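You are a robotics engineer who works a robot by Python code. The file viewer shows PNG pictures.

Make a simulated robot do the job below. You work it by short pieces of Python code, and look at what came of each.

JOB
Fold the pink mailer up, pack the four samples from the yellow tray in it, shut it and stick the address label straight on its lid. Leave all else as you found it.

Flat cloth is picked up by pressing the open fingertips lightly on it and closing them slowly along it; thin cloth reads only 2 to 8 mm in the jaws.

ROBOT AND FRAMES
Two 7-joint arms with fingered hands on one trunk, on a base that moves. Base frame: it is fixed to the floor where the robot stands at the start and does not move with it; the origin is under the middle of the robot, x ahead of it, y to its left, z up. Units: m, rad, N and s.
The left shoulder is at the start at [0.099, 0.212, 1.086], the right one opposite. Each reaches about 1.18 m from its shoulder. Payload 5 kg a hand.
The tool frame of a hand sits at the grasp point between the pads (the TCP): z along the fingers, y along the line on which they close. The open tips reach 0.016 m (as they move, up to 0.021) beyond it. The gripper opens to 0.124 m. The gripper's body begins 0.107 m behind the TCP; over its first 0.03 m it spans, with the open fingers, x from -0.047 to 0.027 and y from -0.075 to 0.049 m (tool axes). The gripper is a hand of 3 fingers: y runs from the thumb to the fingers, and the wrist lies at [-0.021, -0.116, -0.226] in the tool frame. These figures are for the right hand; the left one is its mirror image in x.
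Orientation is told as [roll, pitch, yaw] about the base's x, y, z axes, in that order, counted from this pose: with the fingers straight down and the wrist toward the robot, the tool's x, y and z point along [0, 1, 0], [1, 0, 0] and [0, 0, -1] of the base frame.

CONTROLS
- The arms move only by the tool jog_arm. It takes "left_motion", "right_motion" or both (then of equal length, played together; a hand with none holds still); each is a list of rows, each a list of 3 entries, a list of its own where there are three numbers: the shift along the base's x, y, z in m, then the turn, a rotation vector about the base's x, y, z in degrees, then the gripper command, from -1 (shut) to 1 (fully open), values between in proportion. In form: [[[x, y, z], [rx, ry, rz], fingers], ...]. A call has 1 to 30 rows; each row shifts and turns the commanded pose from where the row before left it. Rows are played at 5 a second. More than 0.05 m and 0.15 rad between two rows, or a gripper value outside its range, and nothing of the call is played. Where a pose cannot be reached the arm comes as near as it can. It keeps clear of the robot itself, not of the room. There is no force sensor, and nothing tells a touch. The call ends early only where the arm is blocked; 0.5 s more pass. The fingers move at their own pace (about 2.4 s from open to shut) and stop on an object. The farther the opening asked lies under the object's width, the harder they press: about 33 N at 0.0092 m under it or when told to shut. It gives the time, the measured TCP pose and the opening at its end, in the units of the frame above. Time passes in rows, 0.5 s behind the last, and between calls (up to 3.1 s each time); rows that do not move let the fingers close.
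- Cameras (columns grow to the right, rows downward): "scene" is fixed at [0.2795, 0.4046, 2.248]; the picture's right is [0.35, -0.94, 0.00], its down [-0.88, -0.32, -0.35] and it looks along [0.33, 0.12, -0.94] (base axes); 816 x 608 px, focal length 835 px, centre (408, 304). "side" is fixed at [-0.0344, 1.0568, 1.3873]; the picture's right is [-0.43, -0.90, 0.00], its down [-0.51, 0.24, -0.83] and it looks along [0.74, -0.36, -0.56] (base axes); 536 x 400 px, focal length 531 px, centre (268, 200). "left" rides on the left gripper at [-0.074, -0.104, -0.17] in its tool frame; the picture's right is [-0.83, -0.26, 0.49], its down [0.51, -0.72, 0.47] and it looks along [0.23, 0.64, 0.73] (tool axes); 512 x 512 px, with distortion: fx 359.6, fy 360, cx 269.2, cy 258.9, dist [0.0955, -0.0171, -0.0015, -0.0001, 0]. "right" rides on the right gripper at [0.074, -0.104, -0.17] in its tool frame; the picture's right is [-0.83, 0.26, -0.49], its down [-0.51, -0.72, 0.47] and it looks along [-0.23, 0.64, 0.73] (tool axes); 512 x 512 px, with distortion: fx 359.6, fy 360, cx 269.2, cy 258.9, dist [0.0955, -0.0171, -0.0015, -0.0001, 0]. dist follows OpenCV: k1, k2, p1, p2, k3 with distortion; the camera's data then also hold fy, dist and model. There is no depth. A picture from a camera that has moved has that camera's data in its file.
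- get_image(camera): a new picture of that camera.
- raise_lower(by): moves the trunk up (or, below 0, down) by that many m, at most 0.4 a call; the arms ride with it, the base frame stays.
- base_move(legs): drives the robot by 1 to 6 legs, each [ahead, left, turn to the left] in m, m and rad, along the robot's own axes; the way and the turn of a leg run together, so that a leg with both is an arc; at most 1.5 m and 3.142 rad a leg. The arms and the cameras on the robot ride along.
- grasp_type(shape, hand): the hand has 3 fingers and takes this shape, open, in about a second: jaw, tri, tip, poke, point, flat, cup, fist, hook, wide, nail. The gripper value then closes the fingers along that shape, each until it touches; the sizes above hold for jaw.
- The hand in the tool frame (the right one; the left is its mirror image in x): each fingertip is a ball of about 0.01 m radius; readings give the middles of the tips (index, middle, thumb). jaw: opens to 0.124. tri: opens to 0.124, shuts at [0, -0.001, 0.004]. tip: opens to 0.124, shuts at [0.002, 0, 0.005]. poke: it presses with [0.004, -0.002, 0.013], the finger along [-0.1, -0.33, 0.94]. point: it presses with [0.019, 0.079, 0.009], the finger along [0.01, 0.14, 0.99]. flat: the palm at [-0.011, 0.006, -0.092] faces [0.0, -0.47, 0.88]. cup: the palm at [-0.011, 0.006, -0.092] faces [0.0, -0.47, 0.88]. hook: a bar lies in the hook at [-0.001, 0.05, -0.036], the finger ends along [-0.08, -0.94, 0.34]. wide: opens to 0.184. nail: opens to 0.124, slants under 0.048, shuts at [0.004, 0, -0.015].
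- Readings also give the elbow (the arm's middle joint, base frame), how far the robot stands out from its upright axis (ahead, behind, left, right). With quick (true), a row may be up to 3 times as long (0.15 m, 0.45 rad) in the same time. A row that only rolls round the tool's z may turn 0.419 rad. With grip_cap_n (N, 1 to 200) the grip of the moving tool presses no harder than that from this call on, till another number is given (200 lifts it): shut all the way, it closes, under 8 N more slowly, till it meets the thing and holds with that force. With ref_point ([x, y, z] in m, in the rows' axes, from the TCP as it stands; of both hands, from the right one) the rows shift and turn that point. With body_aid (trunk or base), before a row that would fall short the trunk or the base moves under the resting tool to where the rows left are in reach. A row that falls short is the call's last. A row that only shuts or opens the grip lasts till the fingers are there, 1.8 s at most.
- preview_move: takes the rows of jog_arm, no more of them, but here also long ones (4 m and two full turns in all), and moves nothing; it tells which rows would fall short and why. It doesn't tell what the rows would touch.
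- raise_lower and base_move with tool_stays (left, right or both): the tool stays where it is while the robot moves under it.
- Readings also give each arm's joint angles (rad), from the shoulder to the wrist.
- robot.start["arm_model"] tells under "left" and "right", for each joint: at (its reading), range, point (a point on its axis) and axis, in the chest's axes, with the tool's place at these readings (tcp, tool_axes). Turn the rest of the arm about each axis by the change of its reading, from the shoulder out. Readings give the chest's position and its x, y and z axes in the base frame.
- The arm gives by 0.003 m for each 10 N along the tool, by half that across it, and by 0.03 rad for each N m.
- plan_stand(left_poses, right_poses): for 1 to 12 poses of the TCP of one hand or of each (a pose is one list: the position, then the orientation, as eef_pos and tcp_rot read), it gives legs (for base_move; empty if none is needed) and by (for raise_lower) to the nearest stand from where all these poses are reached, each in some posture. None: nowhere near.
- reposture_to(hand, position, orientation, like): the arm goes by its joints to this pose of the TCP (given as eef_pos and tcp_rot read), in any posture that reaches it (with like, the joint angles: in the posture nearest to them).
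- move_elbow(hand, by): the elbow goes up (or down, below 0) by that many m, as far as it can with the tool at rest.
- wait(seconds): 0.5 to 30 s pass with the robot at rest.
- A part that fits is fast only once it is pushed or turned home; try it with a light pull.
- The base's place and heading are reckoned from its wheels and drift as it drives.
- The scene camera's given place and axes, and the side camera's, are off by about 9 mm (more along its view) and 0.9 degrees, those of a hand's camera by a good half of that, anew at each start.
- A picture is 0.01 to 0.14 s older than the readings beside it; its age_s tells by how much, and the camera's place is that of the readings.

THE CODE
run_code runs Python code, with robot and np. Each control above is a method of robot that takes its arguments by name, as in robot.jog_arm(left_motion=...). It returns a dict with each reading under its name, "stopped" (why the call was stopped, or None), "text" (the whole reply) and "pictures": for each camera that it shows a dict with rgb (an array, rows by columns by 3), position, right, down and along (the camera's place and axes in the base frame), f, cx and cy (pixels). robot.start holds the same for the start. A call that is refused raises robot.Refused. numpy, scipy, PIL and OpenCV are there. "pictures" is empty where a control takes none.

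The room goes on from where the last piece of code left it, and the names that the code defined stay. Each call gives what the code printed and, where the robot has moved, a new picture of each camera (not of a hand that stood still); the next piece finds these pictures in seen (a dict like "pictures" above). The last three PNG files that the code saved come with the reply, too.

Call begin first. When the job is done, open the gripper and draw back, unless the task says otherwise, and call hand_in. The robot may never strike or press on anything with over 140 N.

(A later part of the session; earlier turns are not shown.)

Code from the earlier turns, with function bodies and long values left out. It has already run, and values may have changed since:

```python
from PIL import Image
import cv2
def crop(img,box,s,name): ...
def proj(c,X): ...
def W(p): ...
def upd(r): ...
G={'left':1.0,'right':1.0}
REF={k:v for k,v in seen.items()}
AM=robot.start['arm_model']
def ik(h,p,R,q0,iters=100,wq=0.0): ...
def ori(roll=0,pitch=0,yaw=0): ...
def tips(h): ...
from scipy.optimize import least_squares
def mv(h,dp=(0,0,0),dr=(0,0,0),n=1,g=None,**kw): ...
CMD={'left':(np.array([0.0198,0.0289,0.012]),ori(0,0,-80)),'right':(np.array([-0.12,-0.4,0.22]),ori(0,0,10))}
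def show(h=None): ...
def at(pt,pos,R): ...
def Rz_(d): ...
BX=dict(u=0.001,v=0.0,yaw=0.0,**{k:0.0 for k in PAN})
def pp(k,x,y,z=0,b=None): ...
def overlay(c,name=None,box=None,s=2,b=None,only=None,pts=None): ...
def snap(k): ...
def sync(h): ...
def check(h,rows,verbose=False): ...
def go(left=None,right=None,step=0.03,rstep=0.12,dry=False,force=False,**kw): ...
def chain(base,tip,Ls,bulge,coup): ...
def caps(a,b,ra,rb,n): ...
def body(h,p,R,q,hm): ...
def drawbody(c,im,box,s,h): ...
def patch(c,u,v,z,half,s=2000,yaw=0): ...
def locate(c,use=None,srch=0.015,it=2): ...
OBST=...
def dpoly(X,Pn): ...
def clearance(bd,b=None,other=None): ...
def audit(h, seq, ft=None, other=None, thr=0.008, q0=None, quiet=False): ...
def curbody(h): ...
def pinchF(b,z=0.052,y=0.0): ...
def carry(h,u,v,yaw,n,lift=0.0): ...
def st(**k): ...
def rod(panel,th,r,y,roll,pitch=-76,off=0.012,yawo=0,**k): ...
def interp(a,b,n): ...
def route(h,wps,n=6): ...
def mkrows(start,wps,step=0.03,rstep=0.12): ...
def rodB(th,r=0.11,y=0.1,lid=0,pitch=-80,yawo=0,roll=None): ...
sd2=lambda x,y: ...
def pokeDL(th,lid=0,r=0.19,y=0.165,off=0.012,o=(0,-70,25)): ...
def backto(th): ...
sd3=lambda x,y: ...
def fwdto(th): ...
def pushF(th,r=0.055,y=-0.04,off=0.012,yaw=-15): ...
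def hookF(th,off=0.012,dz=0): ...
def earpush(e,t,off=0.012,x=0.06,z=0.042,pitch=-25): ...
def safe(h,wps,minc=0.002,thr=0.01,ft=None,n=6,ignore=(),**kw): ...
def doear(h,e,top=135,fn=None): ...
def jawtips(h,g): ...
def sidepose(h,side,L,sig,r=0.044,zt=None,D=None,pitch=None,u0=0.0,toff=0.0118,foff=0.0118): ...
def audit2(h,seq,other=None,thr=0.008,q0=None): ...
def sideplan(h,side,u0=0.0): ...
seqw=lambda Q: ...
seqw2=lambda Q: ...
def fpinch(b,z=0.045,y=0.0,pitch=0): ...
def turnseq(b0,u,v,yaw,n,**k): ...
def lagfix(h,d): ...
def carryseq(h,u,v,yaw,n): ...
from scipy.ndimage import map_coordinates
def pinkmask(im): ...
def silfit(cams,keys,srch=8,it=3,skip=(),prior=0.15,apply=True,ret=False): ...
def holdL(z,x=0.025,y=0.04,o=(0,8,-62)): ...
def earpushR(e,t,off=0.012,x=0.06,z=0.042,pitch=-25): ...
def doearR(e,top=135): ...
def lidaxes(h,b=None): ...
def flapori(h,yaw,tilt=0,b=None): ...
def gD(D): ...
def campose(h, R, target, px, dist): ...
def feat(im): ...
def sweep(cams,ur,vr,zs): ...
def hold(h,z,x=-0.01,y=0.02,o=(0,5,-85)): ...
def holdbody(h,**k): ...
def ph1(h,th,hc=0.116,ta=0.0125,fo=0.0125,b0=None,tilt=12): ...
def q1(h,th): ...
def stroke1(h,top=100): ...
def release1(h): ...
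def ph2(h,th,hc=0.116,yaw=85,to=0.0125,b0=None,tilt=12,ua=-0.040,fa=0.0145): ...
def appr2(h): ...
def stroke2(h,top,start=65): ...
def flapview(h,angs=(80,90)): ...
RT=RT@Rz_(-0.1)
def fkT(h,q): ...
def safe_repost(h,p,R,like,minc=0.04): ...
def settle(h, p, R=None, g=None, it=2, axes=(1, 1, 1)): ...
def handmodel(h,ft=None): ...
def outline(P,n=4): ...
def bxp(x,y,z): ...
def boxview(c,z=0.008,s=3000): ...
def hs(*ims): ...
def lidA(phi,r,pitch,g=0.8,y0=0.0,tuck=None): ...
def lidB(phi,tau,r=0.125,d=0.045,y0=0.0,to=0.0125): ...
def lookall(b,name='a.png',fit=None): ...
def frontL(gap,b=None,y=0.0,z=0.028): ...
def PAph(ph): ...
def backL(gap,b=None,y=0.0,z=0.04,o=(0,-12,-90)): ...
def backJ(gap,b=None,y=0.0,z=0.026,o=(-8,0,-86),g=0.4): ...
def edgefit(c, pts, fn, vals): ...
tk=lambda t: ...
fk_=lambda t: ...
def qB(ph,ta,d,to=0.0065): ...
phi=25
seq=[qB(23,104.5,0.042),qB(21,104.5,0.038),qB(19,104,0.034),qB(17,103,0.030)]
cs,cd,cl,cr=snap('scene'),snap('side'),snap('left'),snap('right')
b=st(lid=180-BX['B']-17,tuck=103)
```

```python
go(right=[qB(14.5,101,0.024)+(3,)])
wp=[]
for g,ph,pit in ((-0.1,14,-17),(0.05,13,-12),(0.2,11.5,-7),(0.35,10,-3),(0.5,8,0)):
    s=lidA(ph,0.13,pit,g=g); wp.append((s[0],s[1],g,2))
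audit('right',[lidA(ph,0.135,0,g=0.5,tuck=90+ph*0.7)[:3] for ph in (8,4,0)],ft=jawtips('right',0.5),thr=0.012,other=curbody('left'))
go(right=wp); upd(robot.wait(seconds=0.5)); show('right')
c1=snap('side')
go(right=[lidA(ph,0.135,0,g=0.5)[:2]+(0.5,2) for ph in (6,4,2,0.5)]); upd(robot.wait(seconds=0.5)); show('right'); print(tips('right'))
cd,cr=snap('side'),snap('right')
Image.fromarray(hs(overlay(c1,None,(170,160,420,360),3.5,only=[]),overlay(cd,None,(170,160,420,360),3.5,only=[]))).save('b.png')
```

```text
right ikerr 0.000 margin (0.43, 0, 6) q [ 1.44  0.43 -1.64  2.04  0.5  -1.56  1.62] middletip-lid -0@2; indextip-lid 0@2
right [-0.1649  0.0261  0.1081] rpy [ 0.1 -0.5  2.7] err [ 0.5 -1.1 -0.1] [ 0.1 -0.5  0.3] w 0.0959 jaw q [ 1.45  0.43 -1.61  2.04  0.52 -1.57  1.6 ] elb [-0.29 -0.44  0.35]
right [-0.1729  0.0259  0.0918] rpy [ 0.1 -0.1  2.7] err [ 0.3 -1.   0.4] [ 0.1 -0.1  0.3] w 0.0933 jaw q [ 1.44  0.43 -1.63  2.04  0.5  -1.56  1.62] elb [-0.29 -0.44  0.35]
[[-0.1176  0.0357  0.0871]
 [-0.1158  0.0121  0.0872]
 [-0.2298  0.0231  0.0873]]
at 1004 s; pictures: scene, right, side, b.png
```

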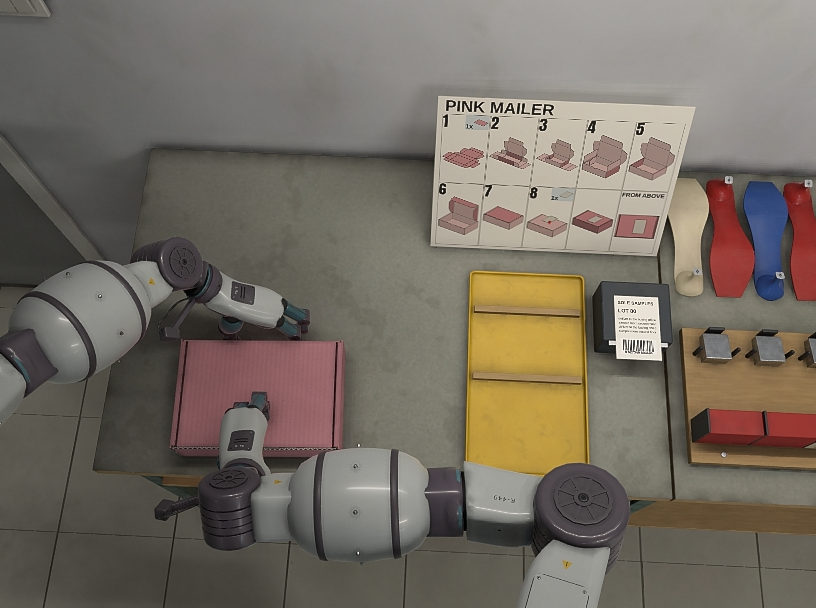

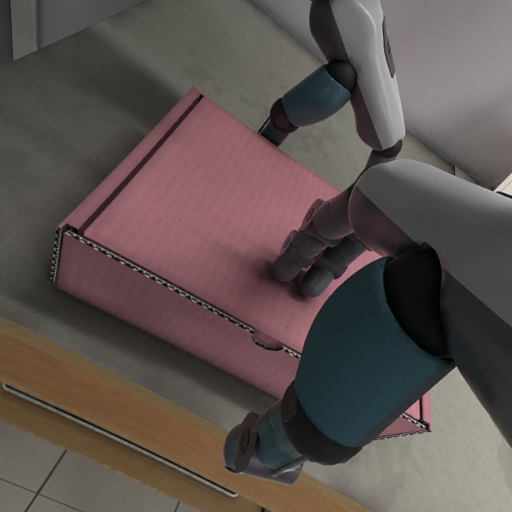

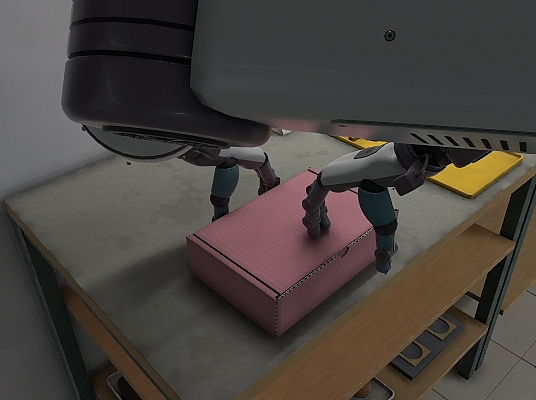

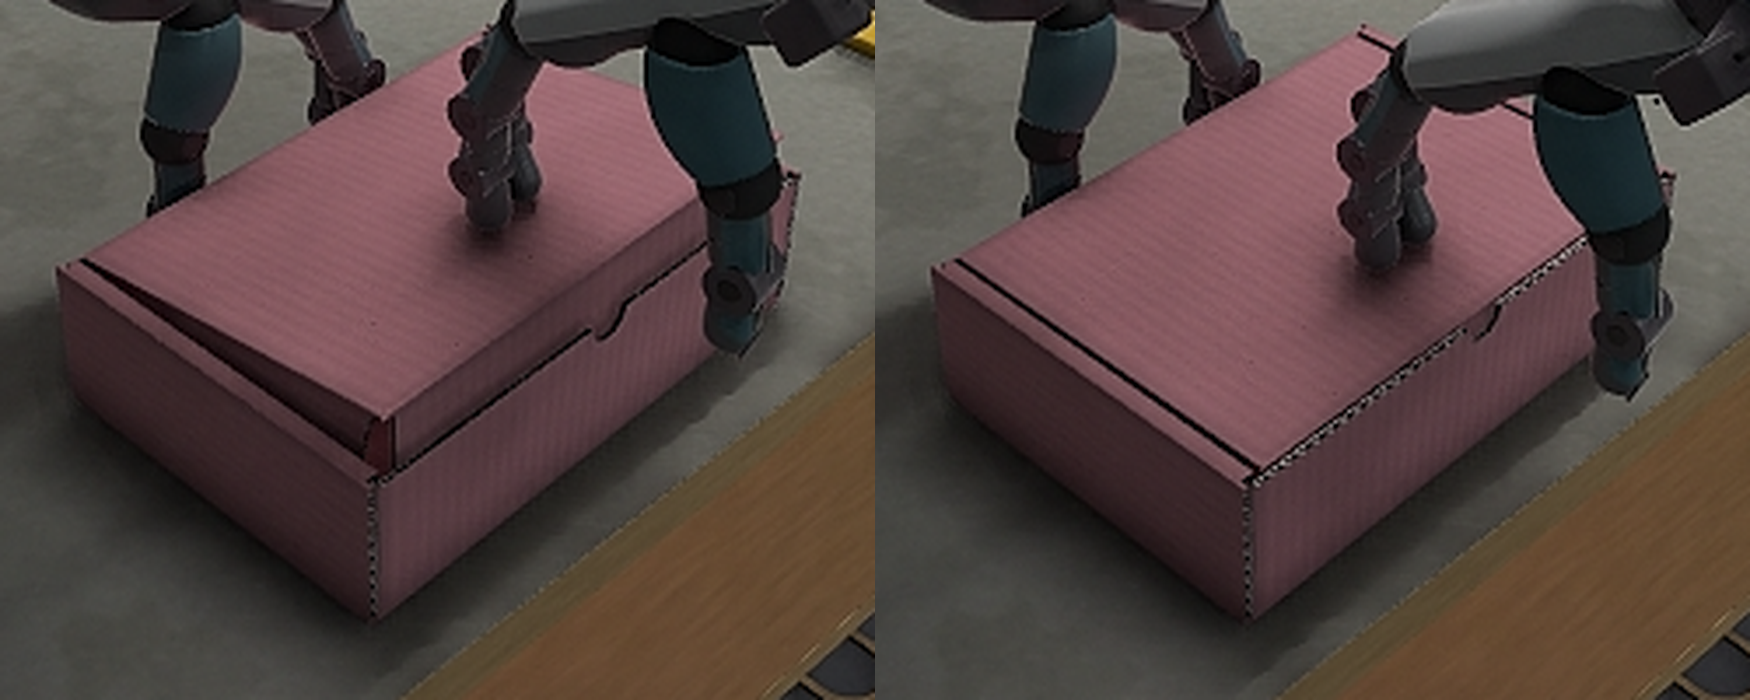

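```python
mv('right',(0,0,-0.003),n=2); upd(robot.wait(seconds=0.5)); show('right'); c1=snap('side')
mv('right',(0,0,0.012),n=4); mv('right',(0,0,0.04),n=3); upd(robot.wait(seconds=2)); show('right')
cd,cr=snap('side'),snap('right')
Image.fromarray(hs(overlay(c1,None,(170,160,420,360),3.5,only=[]),overlay(cd,None,(170,160,420,360),3.5,only=[]))).save('b.png')
```

```text
right [-0.1737  0.0256  0.0887] rpy [ 0.1 -0.1  2.7] err [-0.5 -1.3  0.3] [ 0.1 -0.1  0.3] w 0.0942 jaw q [ 1.44  0.43 -1.64  2.04  0.49 -1.56  1.62] elb [-0.29 -0.44  0.35]
right [-0.1733  0.0263  0.1378] rpy [0.1 0.  2.7] err [-0.1 -0.6 -2.6] [0.1 0.  0.3] w 0.0932 jaw q [ 1.48  0.43 -1.58  2.08  0.57 -1.61  1.6 ] elb [-0.28 -0.44  0.37]
at 1009 s; pictures: scene, right, side, b.png
```

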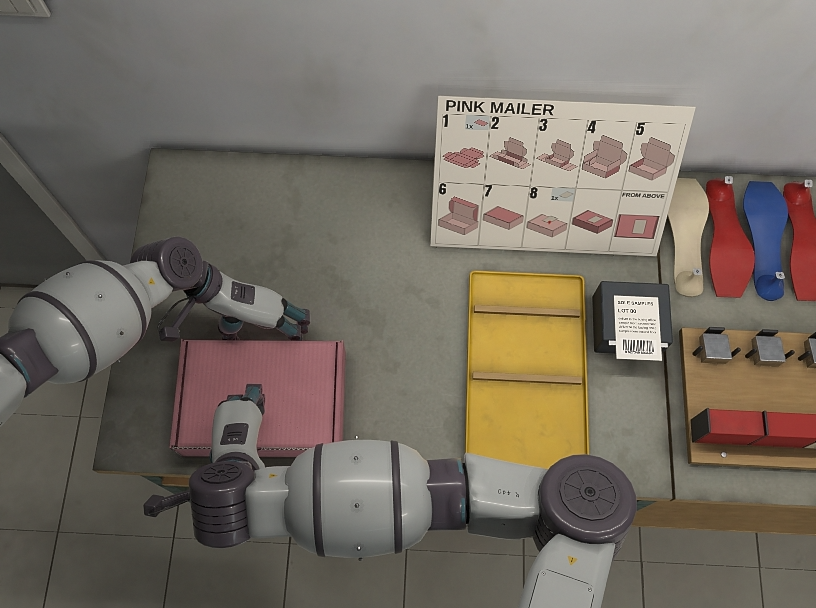

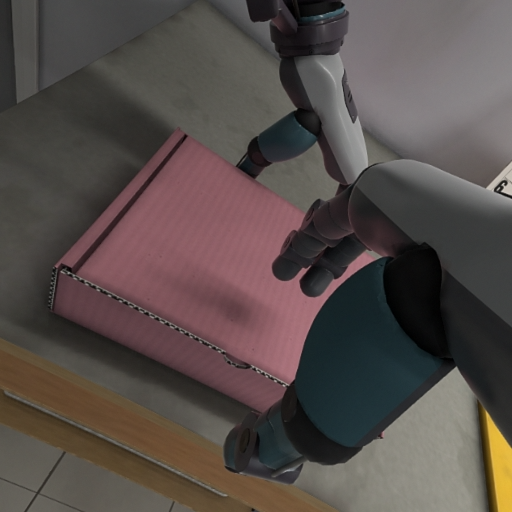

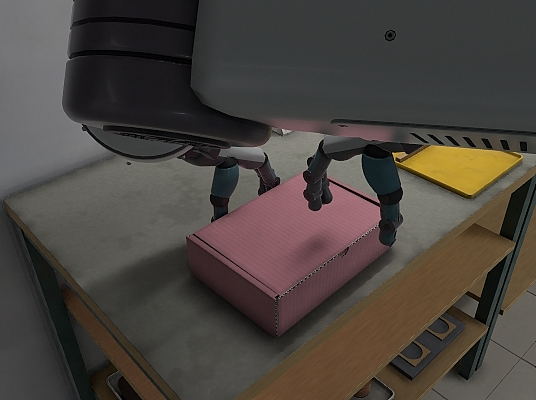

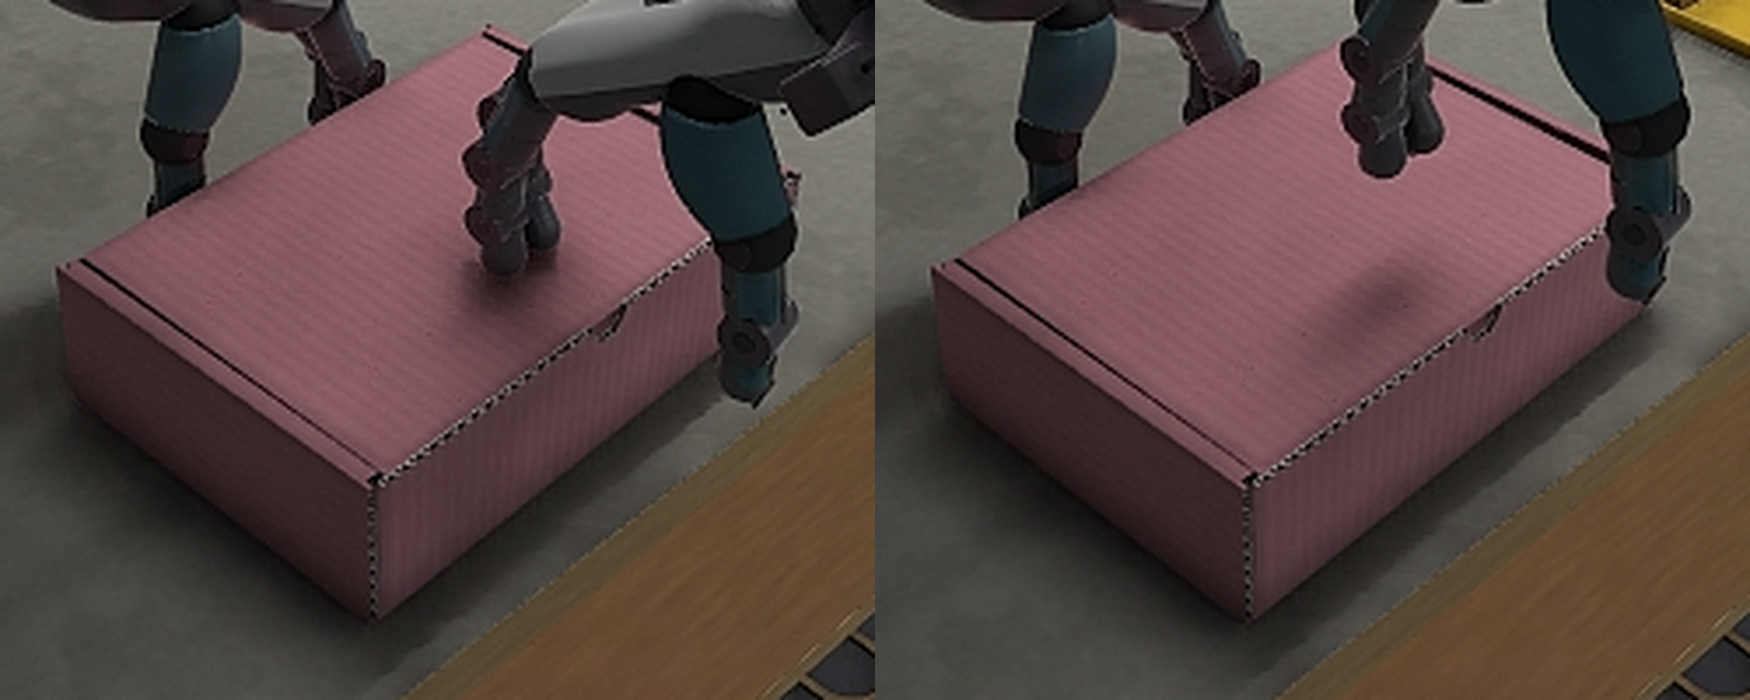

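```python
BX.update(lid=92.5,tuck=90,DL=90,DR=90)
p,R=CMD['left']
safe('left',[(p+[0.02,0,0.0],R,0.4),(p+[0.02,0,0.10],R,0.4),(np.array([-0.08,0.34,0.2]),ori(0,-4,-70),0.4)],thr=0.02,ignore=('B','lid'),force=True)
R=ori(0,-30,0); p=campose('right',R,(0.06,-0.6,0.07),(170,230),0.30); print(p)
safe('right',[(np.array([-0.17,-0.15,0.17]),ori(0,-5,0),0.5),(np.array([-0.1,-0.5,0.17]),R,0.5),(p,R,0.5)],thr=0.05)
upd(robot.wait(seconds=0.5)); show()
L1=snap('right'); cs,cd,cl=snap('scene'),snap('side'),snap('left')
silfit([cs,cd,cl],['u','v','yaw'])
Image.fromarray(L1['rgb']).resize((1024,1024),Image.LANCZOS).save('a.png')
```

```text
left ikerr 0.000 margin (0.32, 17, 3) q [ 2.16  1.16 -2.25  1.58 -0.7   0.85  1.85] thumb-B 2@0; thumb-lid 4@0; indextip-B 4@0; thumbtip-B 4@0; index-B 6@0; index-lid 8@0; middletip-table 14@0; indextip-table 17@0; thumbtip-table 18@0; indextip-base 19@0; indextip-lid 20@8; thumbtip-base 20@0
[-0.0406 -0.6853  0.091 ]
right ikerr 0.000 margin (0.17, 7, 4) q [ 1.25  1.46 -1.57  1.63 -0.78 -0.26  2.34] indextip-printer 46@17; thumbtip-table 49@17
left [-0.0788  0.3429  0.2002] rpy [ -0.1  -4.4 -70.2] err [1.2 2.9 0.2] [-0.4 -0.1 -0.2] w 0.0886 jaw q [ 2.12  1.18 -2.17  1.58 -0.73  0.88  1.87] elb [-0.51  0.58  0.56]
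right [-0.038  -0.6839  0.09  ] rpy [ -0.1 -30.    0.1] err [ 2.6  1.4 -0.9] [-0.1  0.   0. ] w 0.0932 jaw q [ 1.25  1.45 -1.56  1.63 -0.78 -0.26  2.34] elb [-0.62 -0.75  0.47]
fit {'u': -0.0758, 'v': 0.0322, 'yaw': 2.2} n 547 med 0.93
at 1019 s; pictures: scene, right, left, side, a.png
```

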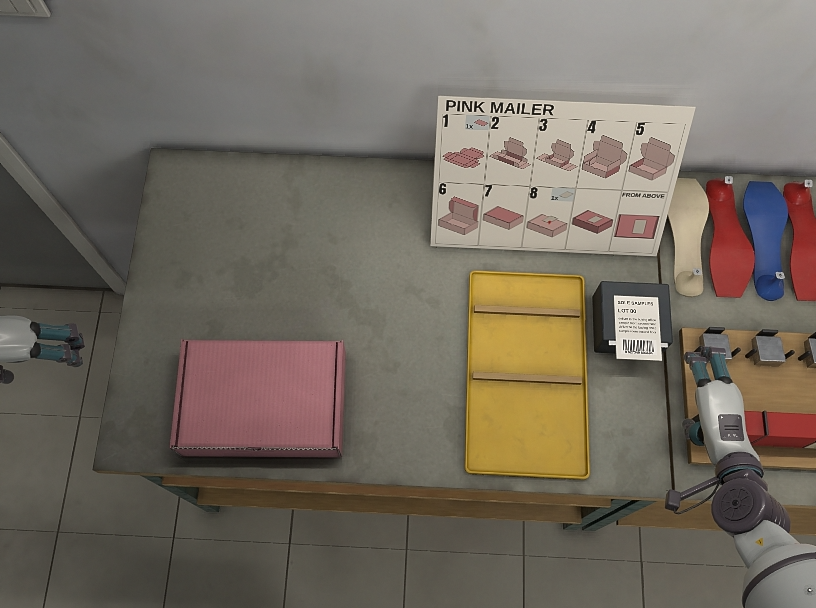

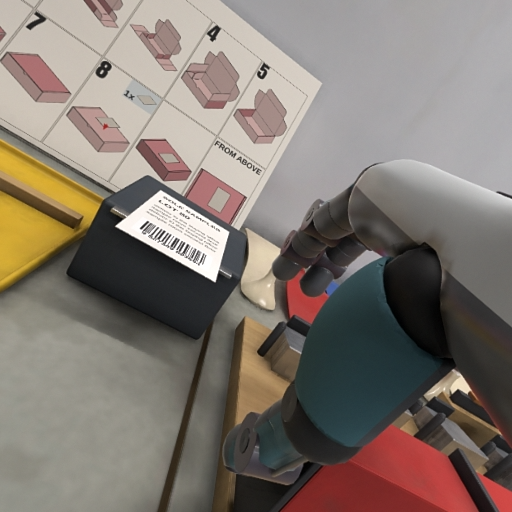

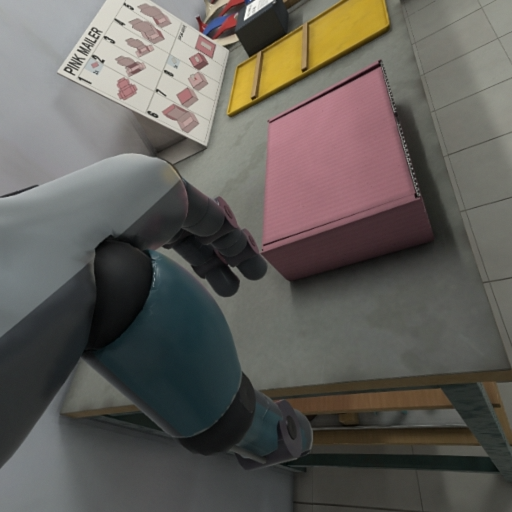

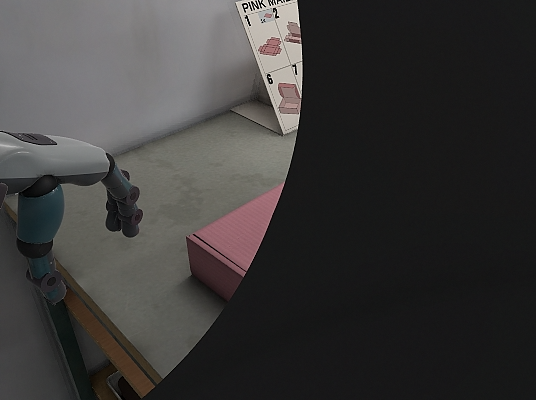

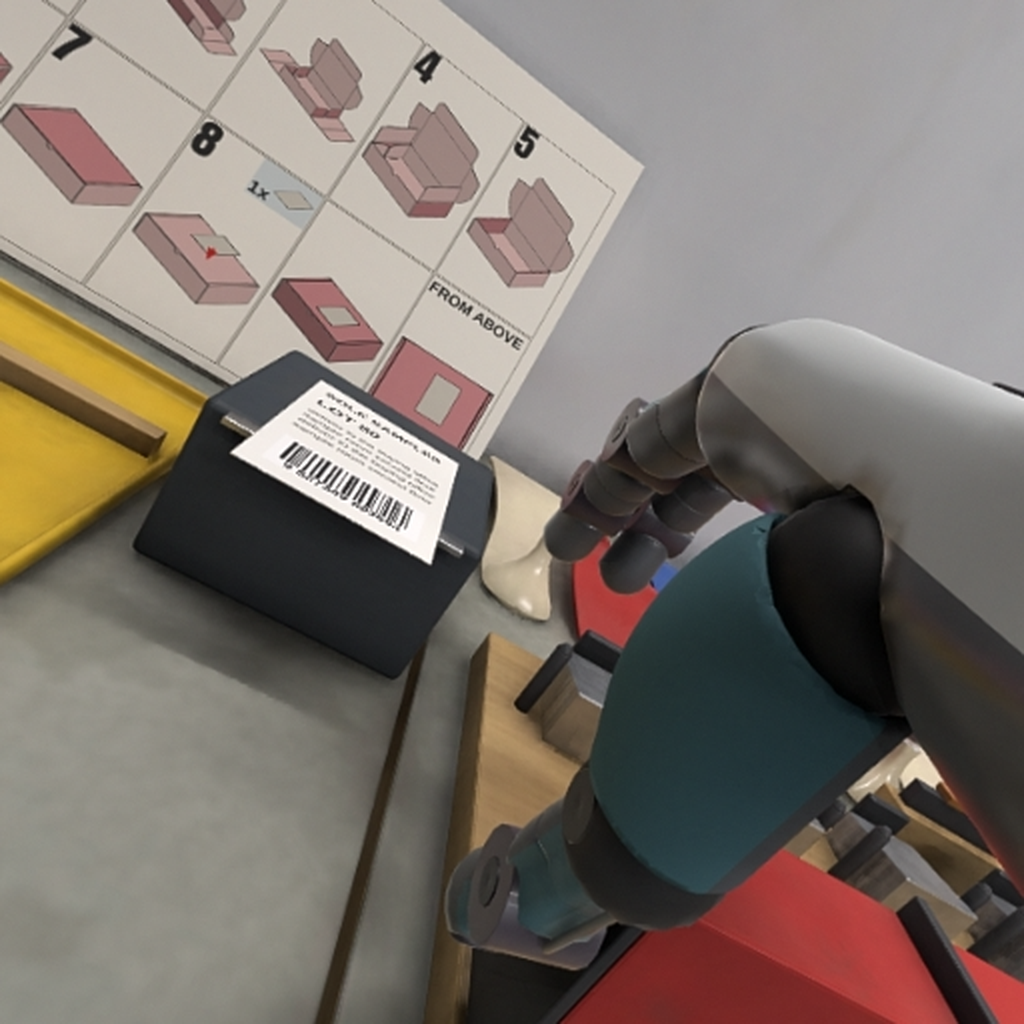

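```python
print(tips('right'))
go(right=[(np.array([-0.06,-0.63,0.125]),R,0.5),(np.array([-0.08,-0.57,0.19]),R,0.5)],force=True); upd(robot.wait(seconds=0.5))
L2=snap('right')
p2=np.array([-0.10,-0.42,0.2]); go(right=[(p2,ori(0,-25,0),0.5)],force=True); upd(robot.wait(seconds=0.5)); L3=snap('right')
cs=snap('scene'); print(REF.keys() if isinstance(REF,dict) else type(REF))
r0=REF['scene']['rgb']; bx=(600,160,816,500)
a=np.array(Image.fromarray(r0).crop(bx).resize((648,1020),Image.LANCZOS)); b=np.array(Image.fromarray(cs['rgb']).crop(bx).resize((648,1020),Image.LANCZOS))
d=np.clip(np.abs(a.astype(int)-b.astype(int))*3,0,255).astype(np.uint8)
Image.fromarray(np.hstack([a,b,d])).save('a.png')
Image.fromarray(np.hstack([L2['rgb'],L3['rgb']])).resize((1638,819),Image.LANCZOS).save('b.png')
```

```text
[[ 0.0127 -0.6767  0.1136]
 [ 0.013  -0.6999  0.1153]
 [-0.0851 -0.6842  0.0578]]
dict_keys(['scene', 'right', 'left', 'side'])
at 1024 s; pictures: scene, right, side, a.png, b.png
```

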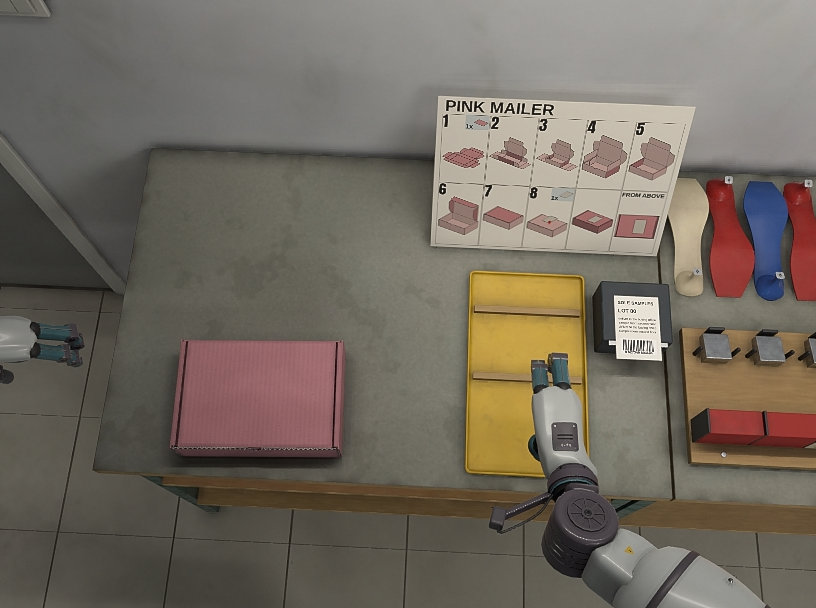

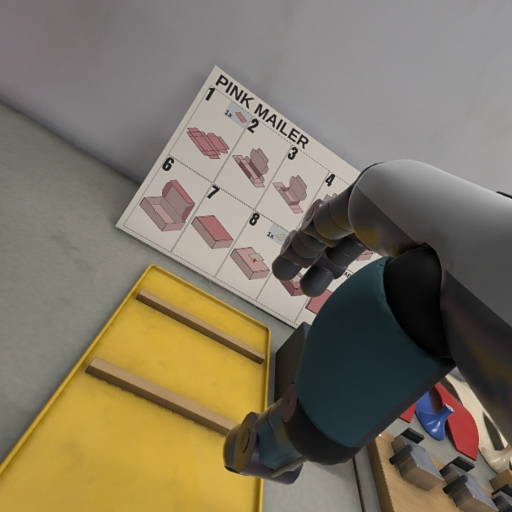

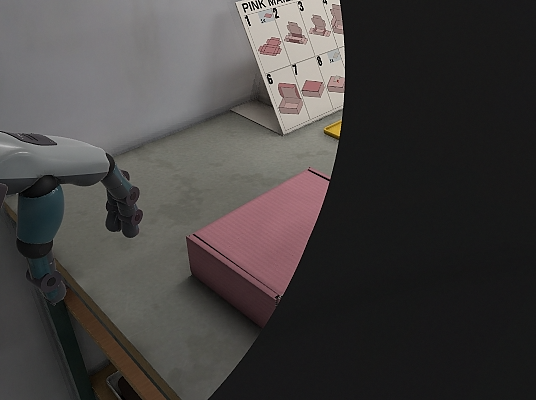

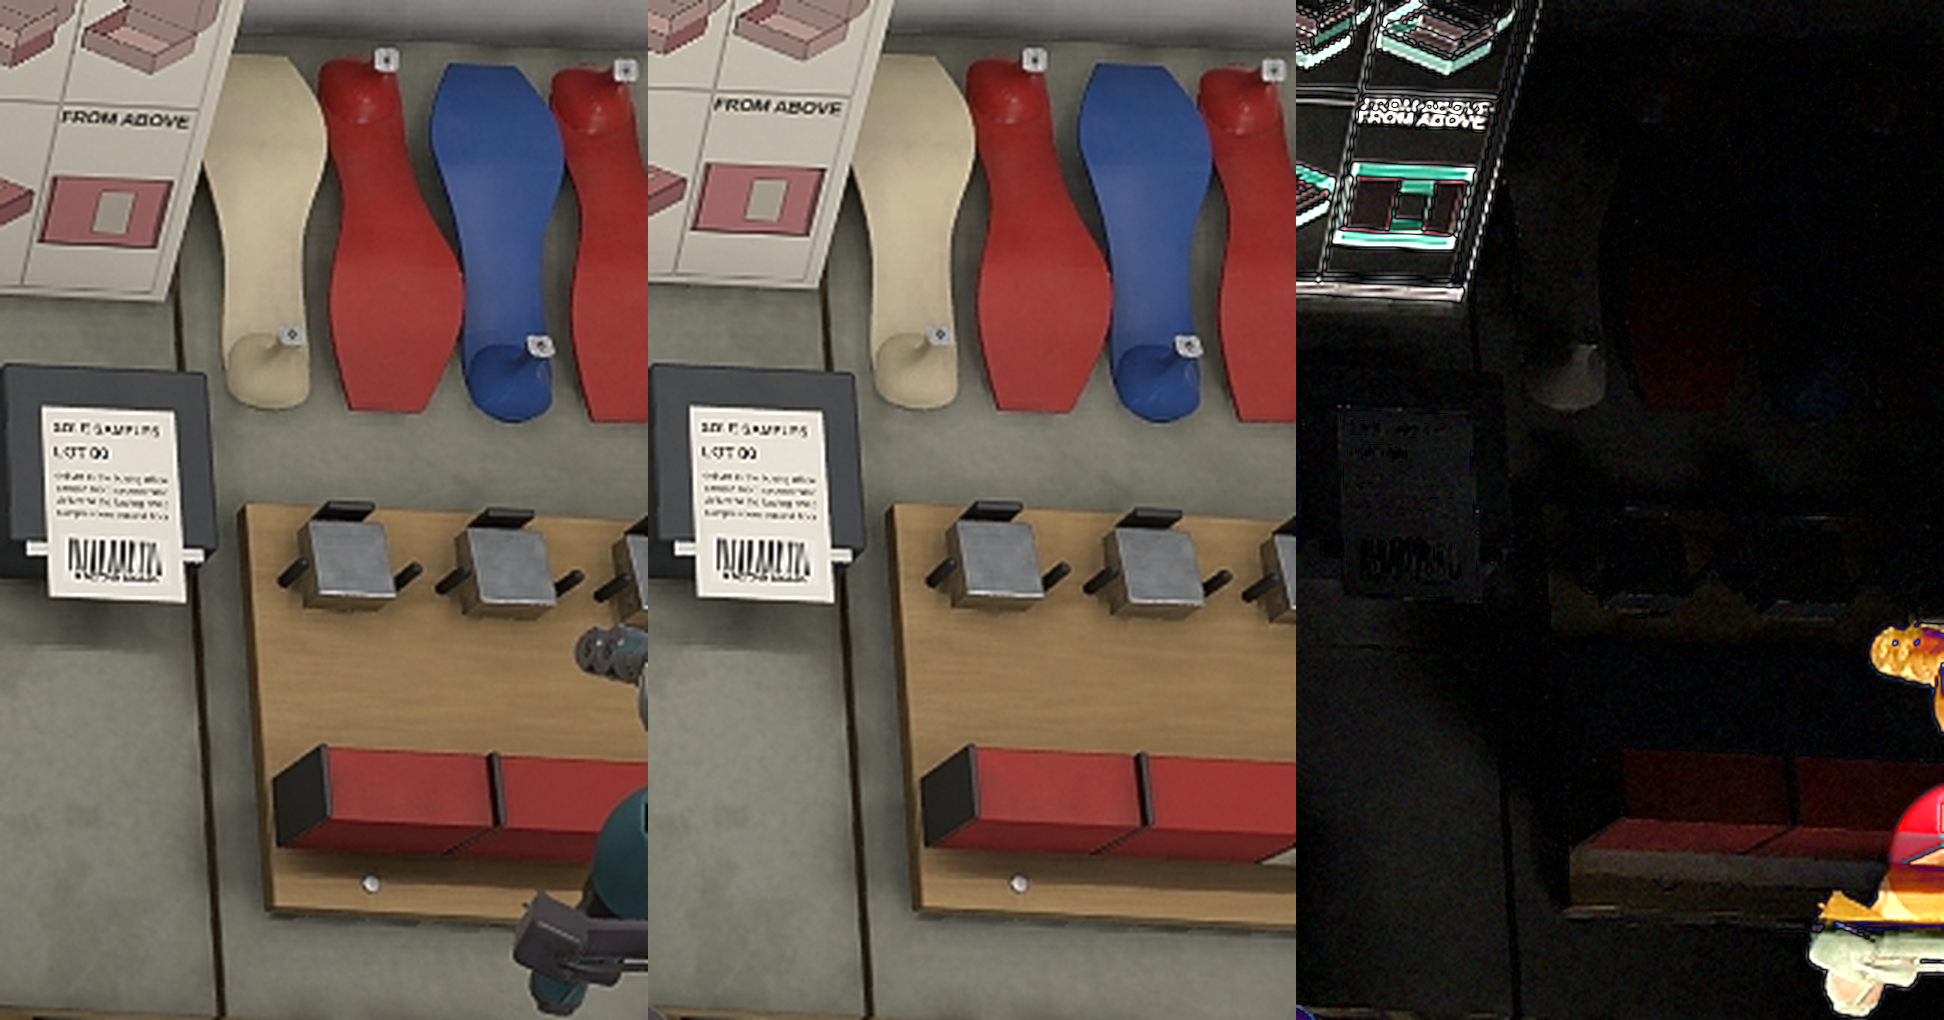

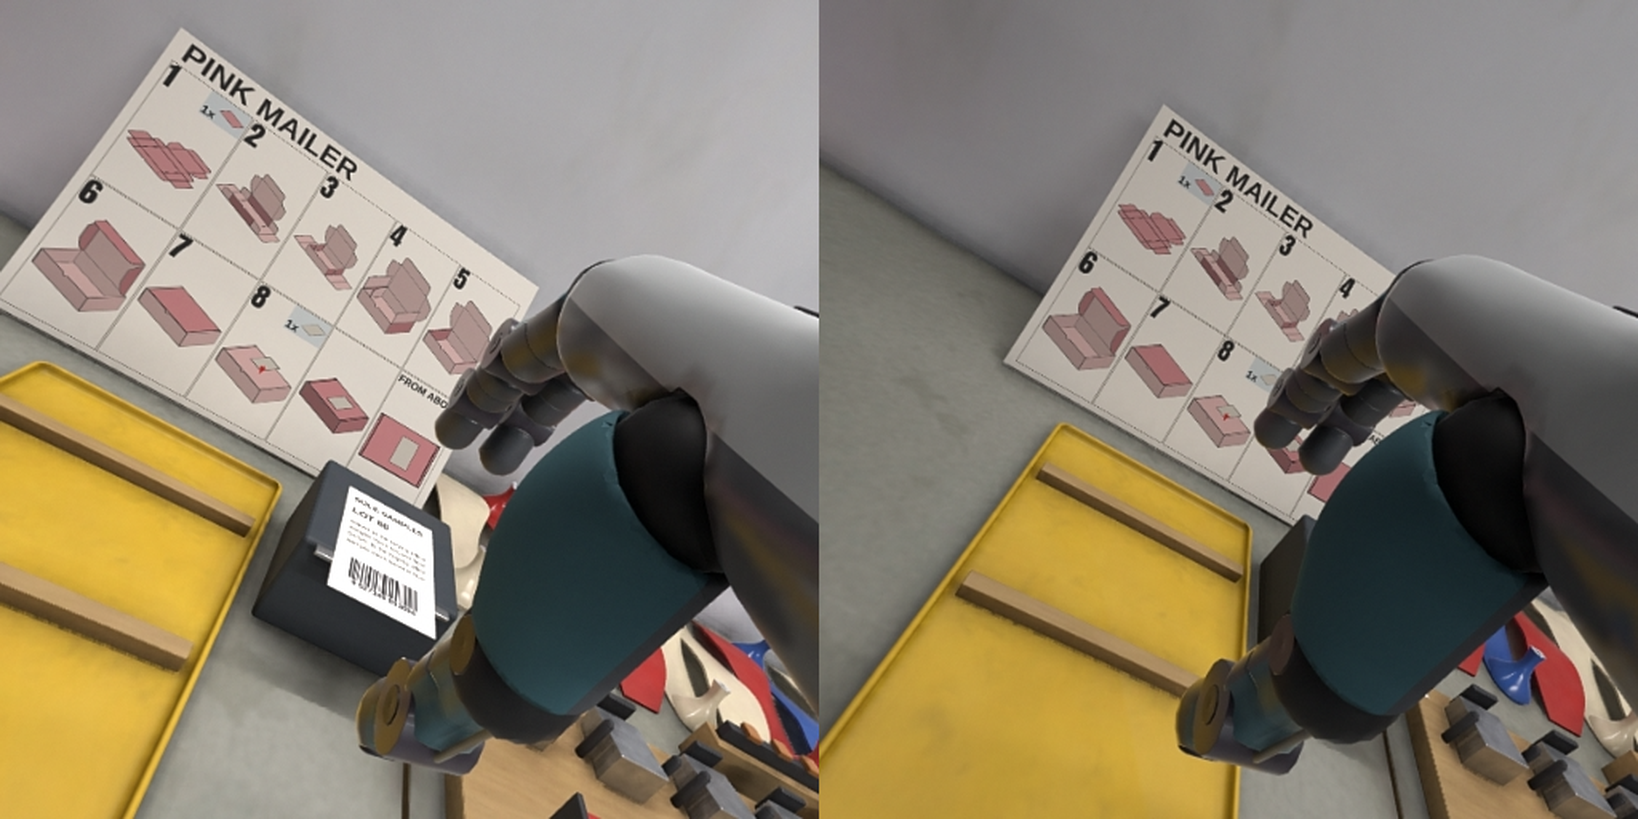

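```python
def refine_quad(c,Q,chan=None,w=3.0,inside_bright=True,rng=(0.15,0.85)):
    g=c['rgb'].astype(np.float32).min(2) if chan is None else chan(c['rgb'].astype(np.float32)); Q=np.array(Q,float)
    for _ in range(3):
        Ls=[]; cen=Q.mean(0)
        for i in range(4):
            A_,B_=Q[i],Q[(i+1)%4]; e=(B_-A_)/np.linalg.norm(B_-A_); n=np.array([e[1],-e[0]]); n*=np.sign(n@(A_-cen)); P=[]
            for t in np.linspace(*rng,25):
                q=A_+(B_-A_)*t; ss=np.arange(-w,w+.01,0.1); v=map_coordinates(g,[q[1]+ss*n[1],q[0]+ss*n[0]],order=3); d=np.diff(v)*(1 if inside_bright else -1)
                d=np.convolve(d,np.ones(7)/7,'same'); j=np.argmin(d); P.append(q+(ss[j]+0.05)*n)
            vx,vy,x0,y0=cv2.fitLine(np.array(P,np.float32),cv2.DIST_HUBER,0.3,0.01,0.01).ravel(); Ls.append(np.cross([x0,y0,1],[x0+vx,y0+vy,1]))
        Q=np.array([(lambda x:x[:2]/x[2])(np.cross(Ls[i-1],Ls[i])) for i in range(4)])
    return Q
QL=[refine_quad(L1,np.array([(231,454),(321,380),(459,461),(432,564)])/2-0.25),refine_quad(L2,np.array([(327,585),(348,487),(435,533),(436,638)])/1.6-0.2),refine_quad(cs,[(616,358),(614,295),(658,297),(662,360)],w=2)]
def tri3(cams,pxs):
    f=lambda x:np.concatenate([(proj(c,W(x[None]))[0]-np.array(p))*np.linalg.norm(W(x)-c['position'])/c['f']*1000 for c,p in zip(cams,pxs)])
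    o=least_squares(f,np.array([0.0,-0.3,0.08]),x_scale=0.01); return o.x,np.abs(o.fun).max()
LC=[]
for i in range(4):
    x,e=tri3([L1,L2,cs],[q[i] for q in QL]); x2,_=tri3([L1,L2],[q[i] for q in QL[:2]]); LC.append(x); print(x.round(4),round(e,1),x2.round(4))
LC=np.array(LC); print(np.linalg.norm(LC-np.roll(LC,1,0),axis=1).round(4))
# card
Hq=cv2.getPerspectiveTransform(np.float32(np.array([(376,411),(440,450),(422,490),(359,451)])/1.6),np.float32([(100,100),(100+544,100),(644,100+372),(100,472)]))
Image.fromarray(cv2.warpPerspective(L2['rgb'],Hq,(744,572),flags=cv2.INTER_CUBIC)).save('a.png')
crop(L1['rgb'],(90,160,260,300),6,'b.png')
```

```text
[ 0.0151 -0.5658  0.0752] 1.9 [ 0.0142 -0.5666  0.076 ]
[ 0.129  -0.5657  0.0756] 1.7 [ 0.1277 -0.5664  0.0763]
[ 0.1286 -0.6414  0.076 ] 1.4 [ 0.1251 -0.6414  0.0776]
[ 0.0144 -0.6416  0.076 ] 1.4 [ 0.0127 -0.6417  0.0771]
[0.0757 0.1139 0.0758 0.1142]
at 1024 s; pictures: a.png, b.png
```

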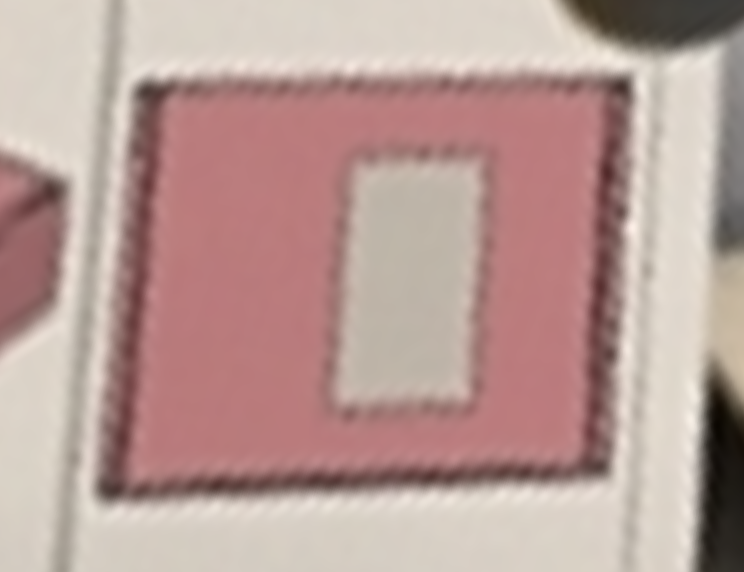

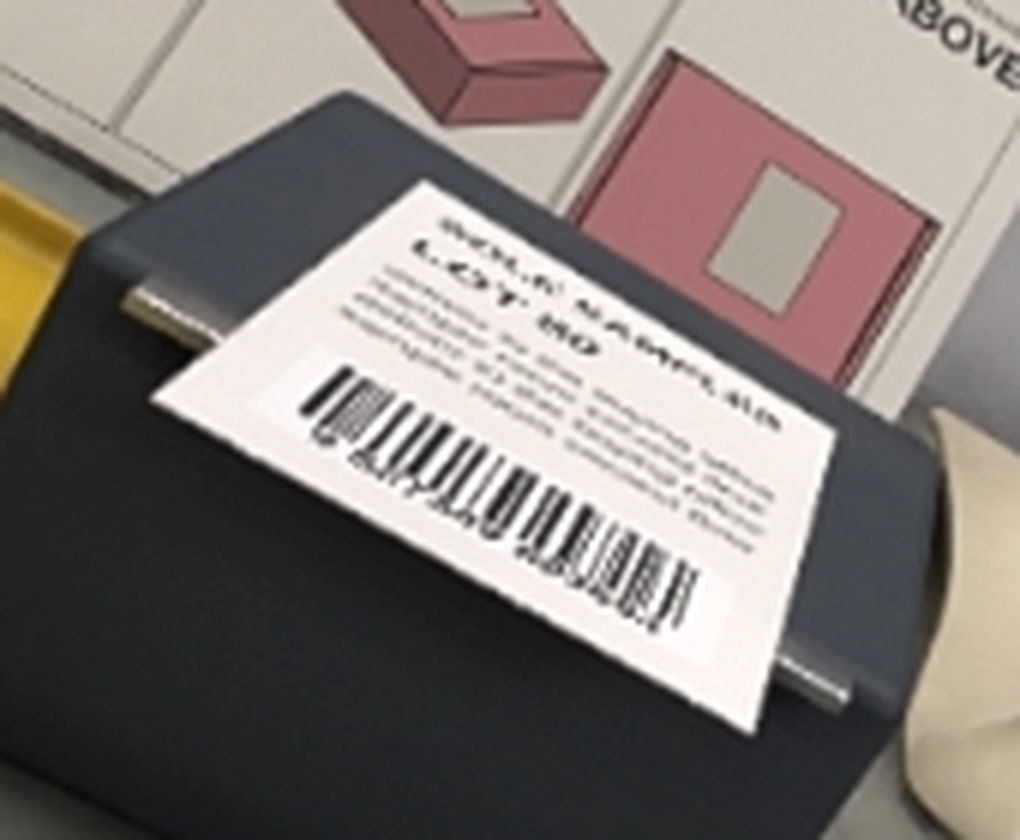

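```python
OBST['board']=((-0.155,0.09),(-1.5,-0.682),(0,0.02)); OBST['rack']=((-0.135,-0.08),(-1.5,-0.69),(0,0.09)); OBST['dies']=((0.01,0.085),(-1.5,-0.69),(0,0.06))
OBST['printer']=((0.047,0.158),(-0.663,-0.545),(0,0.075)); OBST['bar']=((0.039,0.05),(-0.653,-0.554),(0.069,0.0755))
pk=np.array([0.0255,-0.6035,0.076])
rng=np.random.default_rng(0); lim=np.array(AM['right']['range'])
def iks(h,p,R,n=25):
    out=[]
    for i in range(n):
        q0=np.array([1.2,0.9,-1.4,1.6,0,0,0])+np.r_[rng.normal(0,0.3,4),rng.uniform(-2.3,2.3),rng.uniform(-1.5,1.5),rng.uniform(-2.8,2.8)]
        q,e=ik(h,W(p),RT@R,np.clip(q0,lim[:,0]+0.1,lim[:,1]-0.1),150); m=np.minimum(q-lim[:,0],lim[:,1]-q).min()
        if e<0.001 and all(np.abs(q-o[1])[4:].max()>0.7 for o in out): out.append((round(m,2),q))
    return sorted(out,key=lambda o:-o[0])
for nm,Rk,Rl in (('normal',ori(0,-67,0),ori(0,-68,2)),('inverted',ori(0,80,180),ori(0,66,182))):
    p=at([0,0,0.0045],pk,Rk); pl=bxp(-0.04,-0.023,0.115)
    for m,q in iks('right',p,Rk)[:3]:
        print(nm,m,q.round(2))
        audit('right',[(p,Rk,None)],ft=jawtips('right',-0.75),thr=0.02,q0=q)
        audit('right',interp((p,Rk),(p+[-0.1,0.1,0.1],Rk),6)+interp((p+[-0.1,0.1,0.1],Rk),(pl+[0,0,0.06],Rl),12)+[(pl,Rl,None)],ft=jawtips('right',-1),thr=0.01,q0=q)
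```

```text
normal 1.02 [ 0.91  1.15 -1.39  1.4   1.68  0.99 -0.31]
right ikerr 0.000 margin (1.02, 0, 6) q [ 0.91  1.15 -1.39  1.4   1.68  0.99 -0.31] camera-rimR 6@0; indextip-bar 7@0; middletip-bar 7@0; wrist-table 10@0; indextip-printer 12@0; middletip-printer 12@0; thumbtip-bar 13@0; camera-tray 18@0; thumbtip-printer 19@0
right ikerr 0.000 margin (0.4, 12, 4) q [ 0.84  0.45 -1.47  1.86  1.92  1.41 -1.45] thumb-lid 8@18; thumb-F 10@18
normal 0.81 [ 0.3   0.4   0.28  1.4  -0.51  0.39  0.92]
right ikerr 0.000 margin (0.81, 0, 2) q [ 0.3   0.4   0.28  1.4  -0.51  0.39  0.92] camera-rimR 6@0; indextip-bar 7@0; middletip-bar 7@0; wrist-table 10@0; indextip-printer 12@0; middletip-printer 12@0; thumbtip-bar 13@0; camera-tray 18@0; thumbtip-printer 19@0
right ikerr 0.000 margin (0.0, 16, 2) q [-0.02 -0.32 -0.3   1.86  0.4   0.23 -0.81] thumb-lid 8@18; thumb-F 10@18
normal 0.16 [ 0.99  1.16 -1.49  1.4  -1.43 -1.02  2.84]
right ikerr 0.000 margin (0.16, 0, 7) q [ 0.99  1.16 -1.49  1.4  -1.43 -1.02  2.84] camera-rimR 6@0; indextip-bar 7@0; middletip-bar 7@0; wrist-table 10@0; indextip-printer 12@0; middletip-printer 12@0; thumbtip-bar 13@0; camera-tray 18@0; thumbtip-printer 19@0
right ikerr 0.000 margin (0.23, 0, 7) q [ 0.91  0.45 -1.55  1.86 -1.18 -1.47  1.72] thumb-lid 8@18; thumb-F 10@18
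inverted 0.85 [ 1.34  1.26 -1.61  1.66  0.66 -0.5  -2.16]
right ikerr 0.000 margin (0.85, 0, 7) q [ 1.34  1.26 -1.61  1.66  0.66 -0.5  -2.16] indextip-bar 9@0; middletip-bar 9@0; thumbtip-bar 11@0; indextip-printer 14@0; middletip-printer 14@0; thumbtip-printer 17@0
right ikerr 0.000 margin (0.26, 10, 4) q [ 1.37  0.38 -1.57  1.97  0.61 -1.58 -1.58] middle-F 0@18; middle-lid 5@18; middle-tuck 5@18
inverted 0.4 [ 1.25  1.26 -1.49  1.66 -2.46  0.52  0.94]
right ikerr 0.000 margin (0.4, 0, 5) q [ 1.25  1.26 -1.49  1.66 -2.46  0.52  0.94] indextip-bar 9@0; middletip-bar 9@0; thumbtip-bar 11@0; indextip-printer 14@0; middletip-printer 14@0; thumbtip-printer 17@0
right ikerr 0.000 margin (0.26, 7, 5) q [ 1.3   0.38 -1.5   1.97 -2.57  1.61  1.51] middle-F 0@18; middle-lid 5@18; middle-tuck 5@18
inverted 0.03 [ 1.3  -0.32  1.56  1.66  2.83  1.35 -1.48]
right ikerr 0.000 margin (0.03, 0, 5) q [ 1.3  -0.32  1.56  1.66  2.83  1.35 -1.48] indextip-bar 9@0; middletip-bar 9@0; thumbtip-bar 11@0; indextip-printer 14@0; middletip-printer 14@0; thumbtip-printer 17@0
right ikerr 0.044 margin (0.0, 1, 2) q [ 0.35 -0.36 -0.43  1.97  2.67  1.68  0.21] middle-F 0@18; middle-lid 5@18; middle-tuck 5@18
at 1024 s; pictures: none, as the robot has not moved
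```

```python
Rk=ori(0,86,180); gk=-0.62
pk=np.array([0.0265,-0.6036,0.0762]); pT=at([0,0,0.0045],pk,Rk)
qk=[1.34,1.26,-1.61,1.66,0.66,-0.5,-2.16]
audit('right',[(pT,Rk,None),(pT+[-0.06,0,0],Rk,None)],ft=jawtips('right',gk),thr=0.03,q0=qk)
safe('right',[(np.array([-0.12,-0.42,0.28]),ori(0,-10,20),gk)],force=True)
safe_repost('right',np.array([-0.10,-0.50,0.24]),ori(0,70,180),qk,minc=0.06)
safe('right',[(pT+[-0.07,0.02,0.06],Rk,gk),(pT+[-0.05,0,0.0],Rk,gk),(pT+[-0.03,0,0.0],Rk,gk)],ft=jawtips('right',gk),thr=0.03)
upd(robot.wait(seconds=0.5)); show('right'); print(tips('right'))
L4=snap('right'); overlay(L4,'a.png',s=2,only=[],pts=LC);
```

```text
right ikerr 0.000 margin (0.71, 1, 4) q [ 1.14  1.36 -1.49  1.8   0.24 -0.46 -1.8 ] middletip-bar 9@0; indextip-bar 9@0; middletip-printer 11@0; indextip-printer 11@0; middle-table 12@0; thumbtip-bar 15@0; thumbtip-printer 20@0; index-table 24@0; middle-printer 27@0
right ikerr 0.000 margin (0.28, 0, 4) q [ 1.65  1.46 -1.49  2.16  1.12 -0.76  0.54] 
right ikerr 0.0 [ 1.57  1.45 -1.54  2.19  0.96 -1.02 -2.22] (np.float64(0.175), ('middle', 'rimR'), np.float64(1.0))
right [-0.0993 -0.5006  0.2399] rpy [   0.2   70.1 -179.6] err [ 0.7 -0.6 -0.1] [-0.1 -0.1  0.2] w 0.0239 jaw q [ 1.47  1.46 -1.44  2.19  0.96 -1.02 -2.22] elb [-0.62 -0.75  0.5 ]
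right ikerr 0.000 margin (0.36, 0, 4) q [ 1.22  1.31 -1.55  1.73  0.31 -0.45 -1.85] middle-table 12@11; index-table 24@11
right [-0.0059 -0.6027  0.0774] rpy [ -2.2  85.9 177.8] err [2.1 0.9 0.9] [ 0.2  0.1 -0.1] w 0.0239 jaw q [ 1.27  1.32 -1.59  1.74  0.32 -0.45 -1.85] elb [-0.57 -0.74  0.44]
[[-0.0018 -0.6104  0.0564]
 [-0.0038 -0.5861  0.0566]
 [-0.0013 -0.6022  0.1002]]
at 1033 s; pictures: scene, right, side, a.png
```

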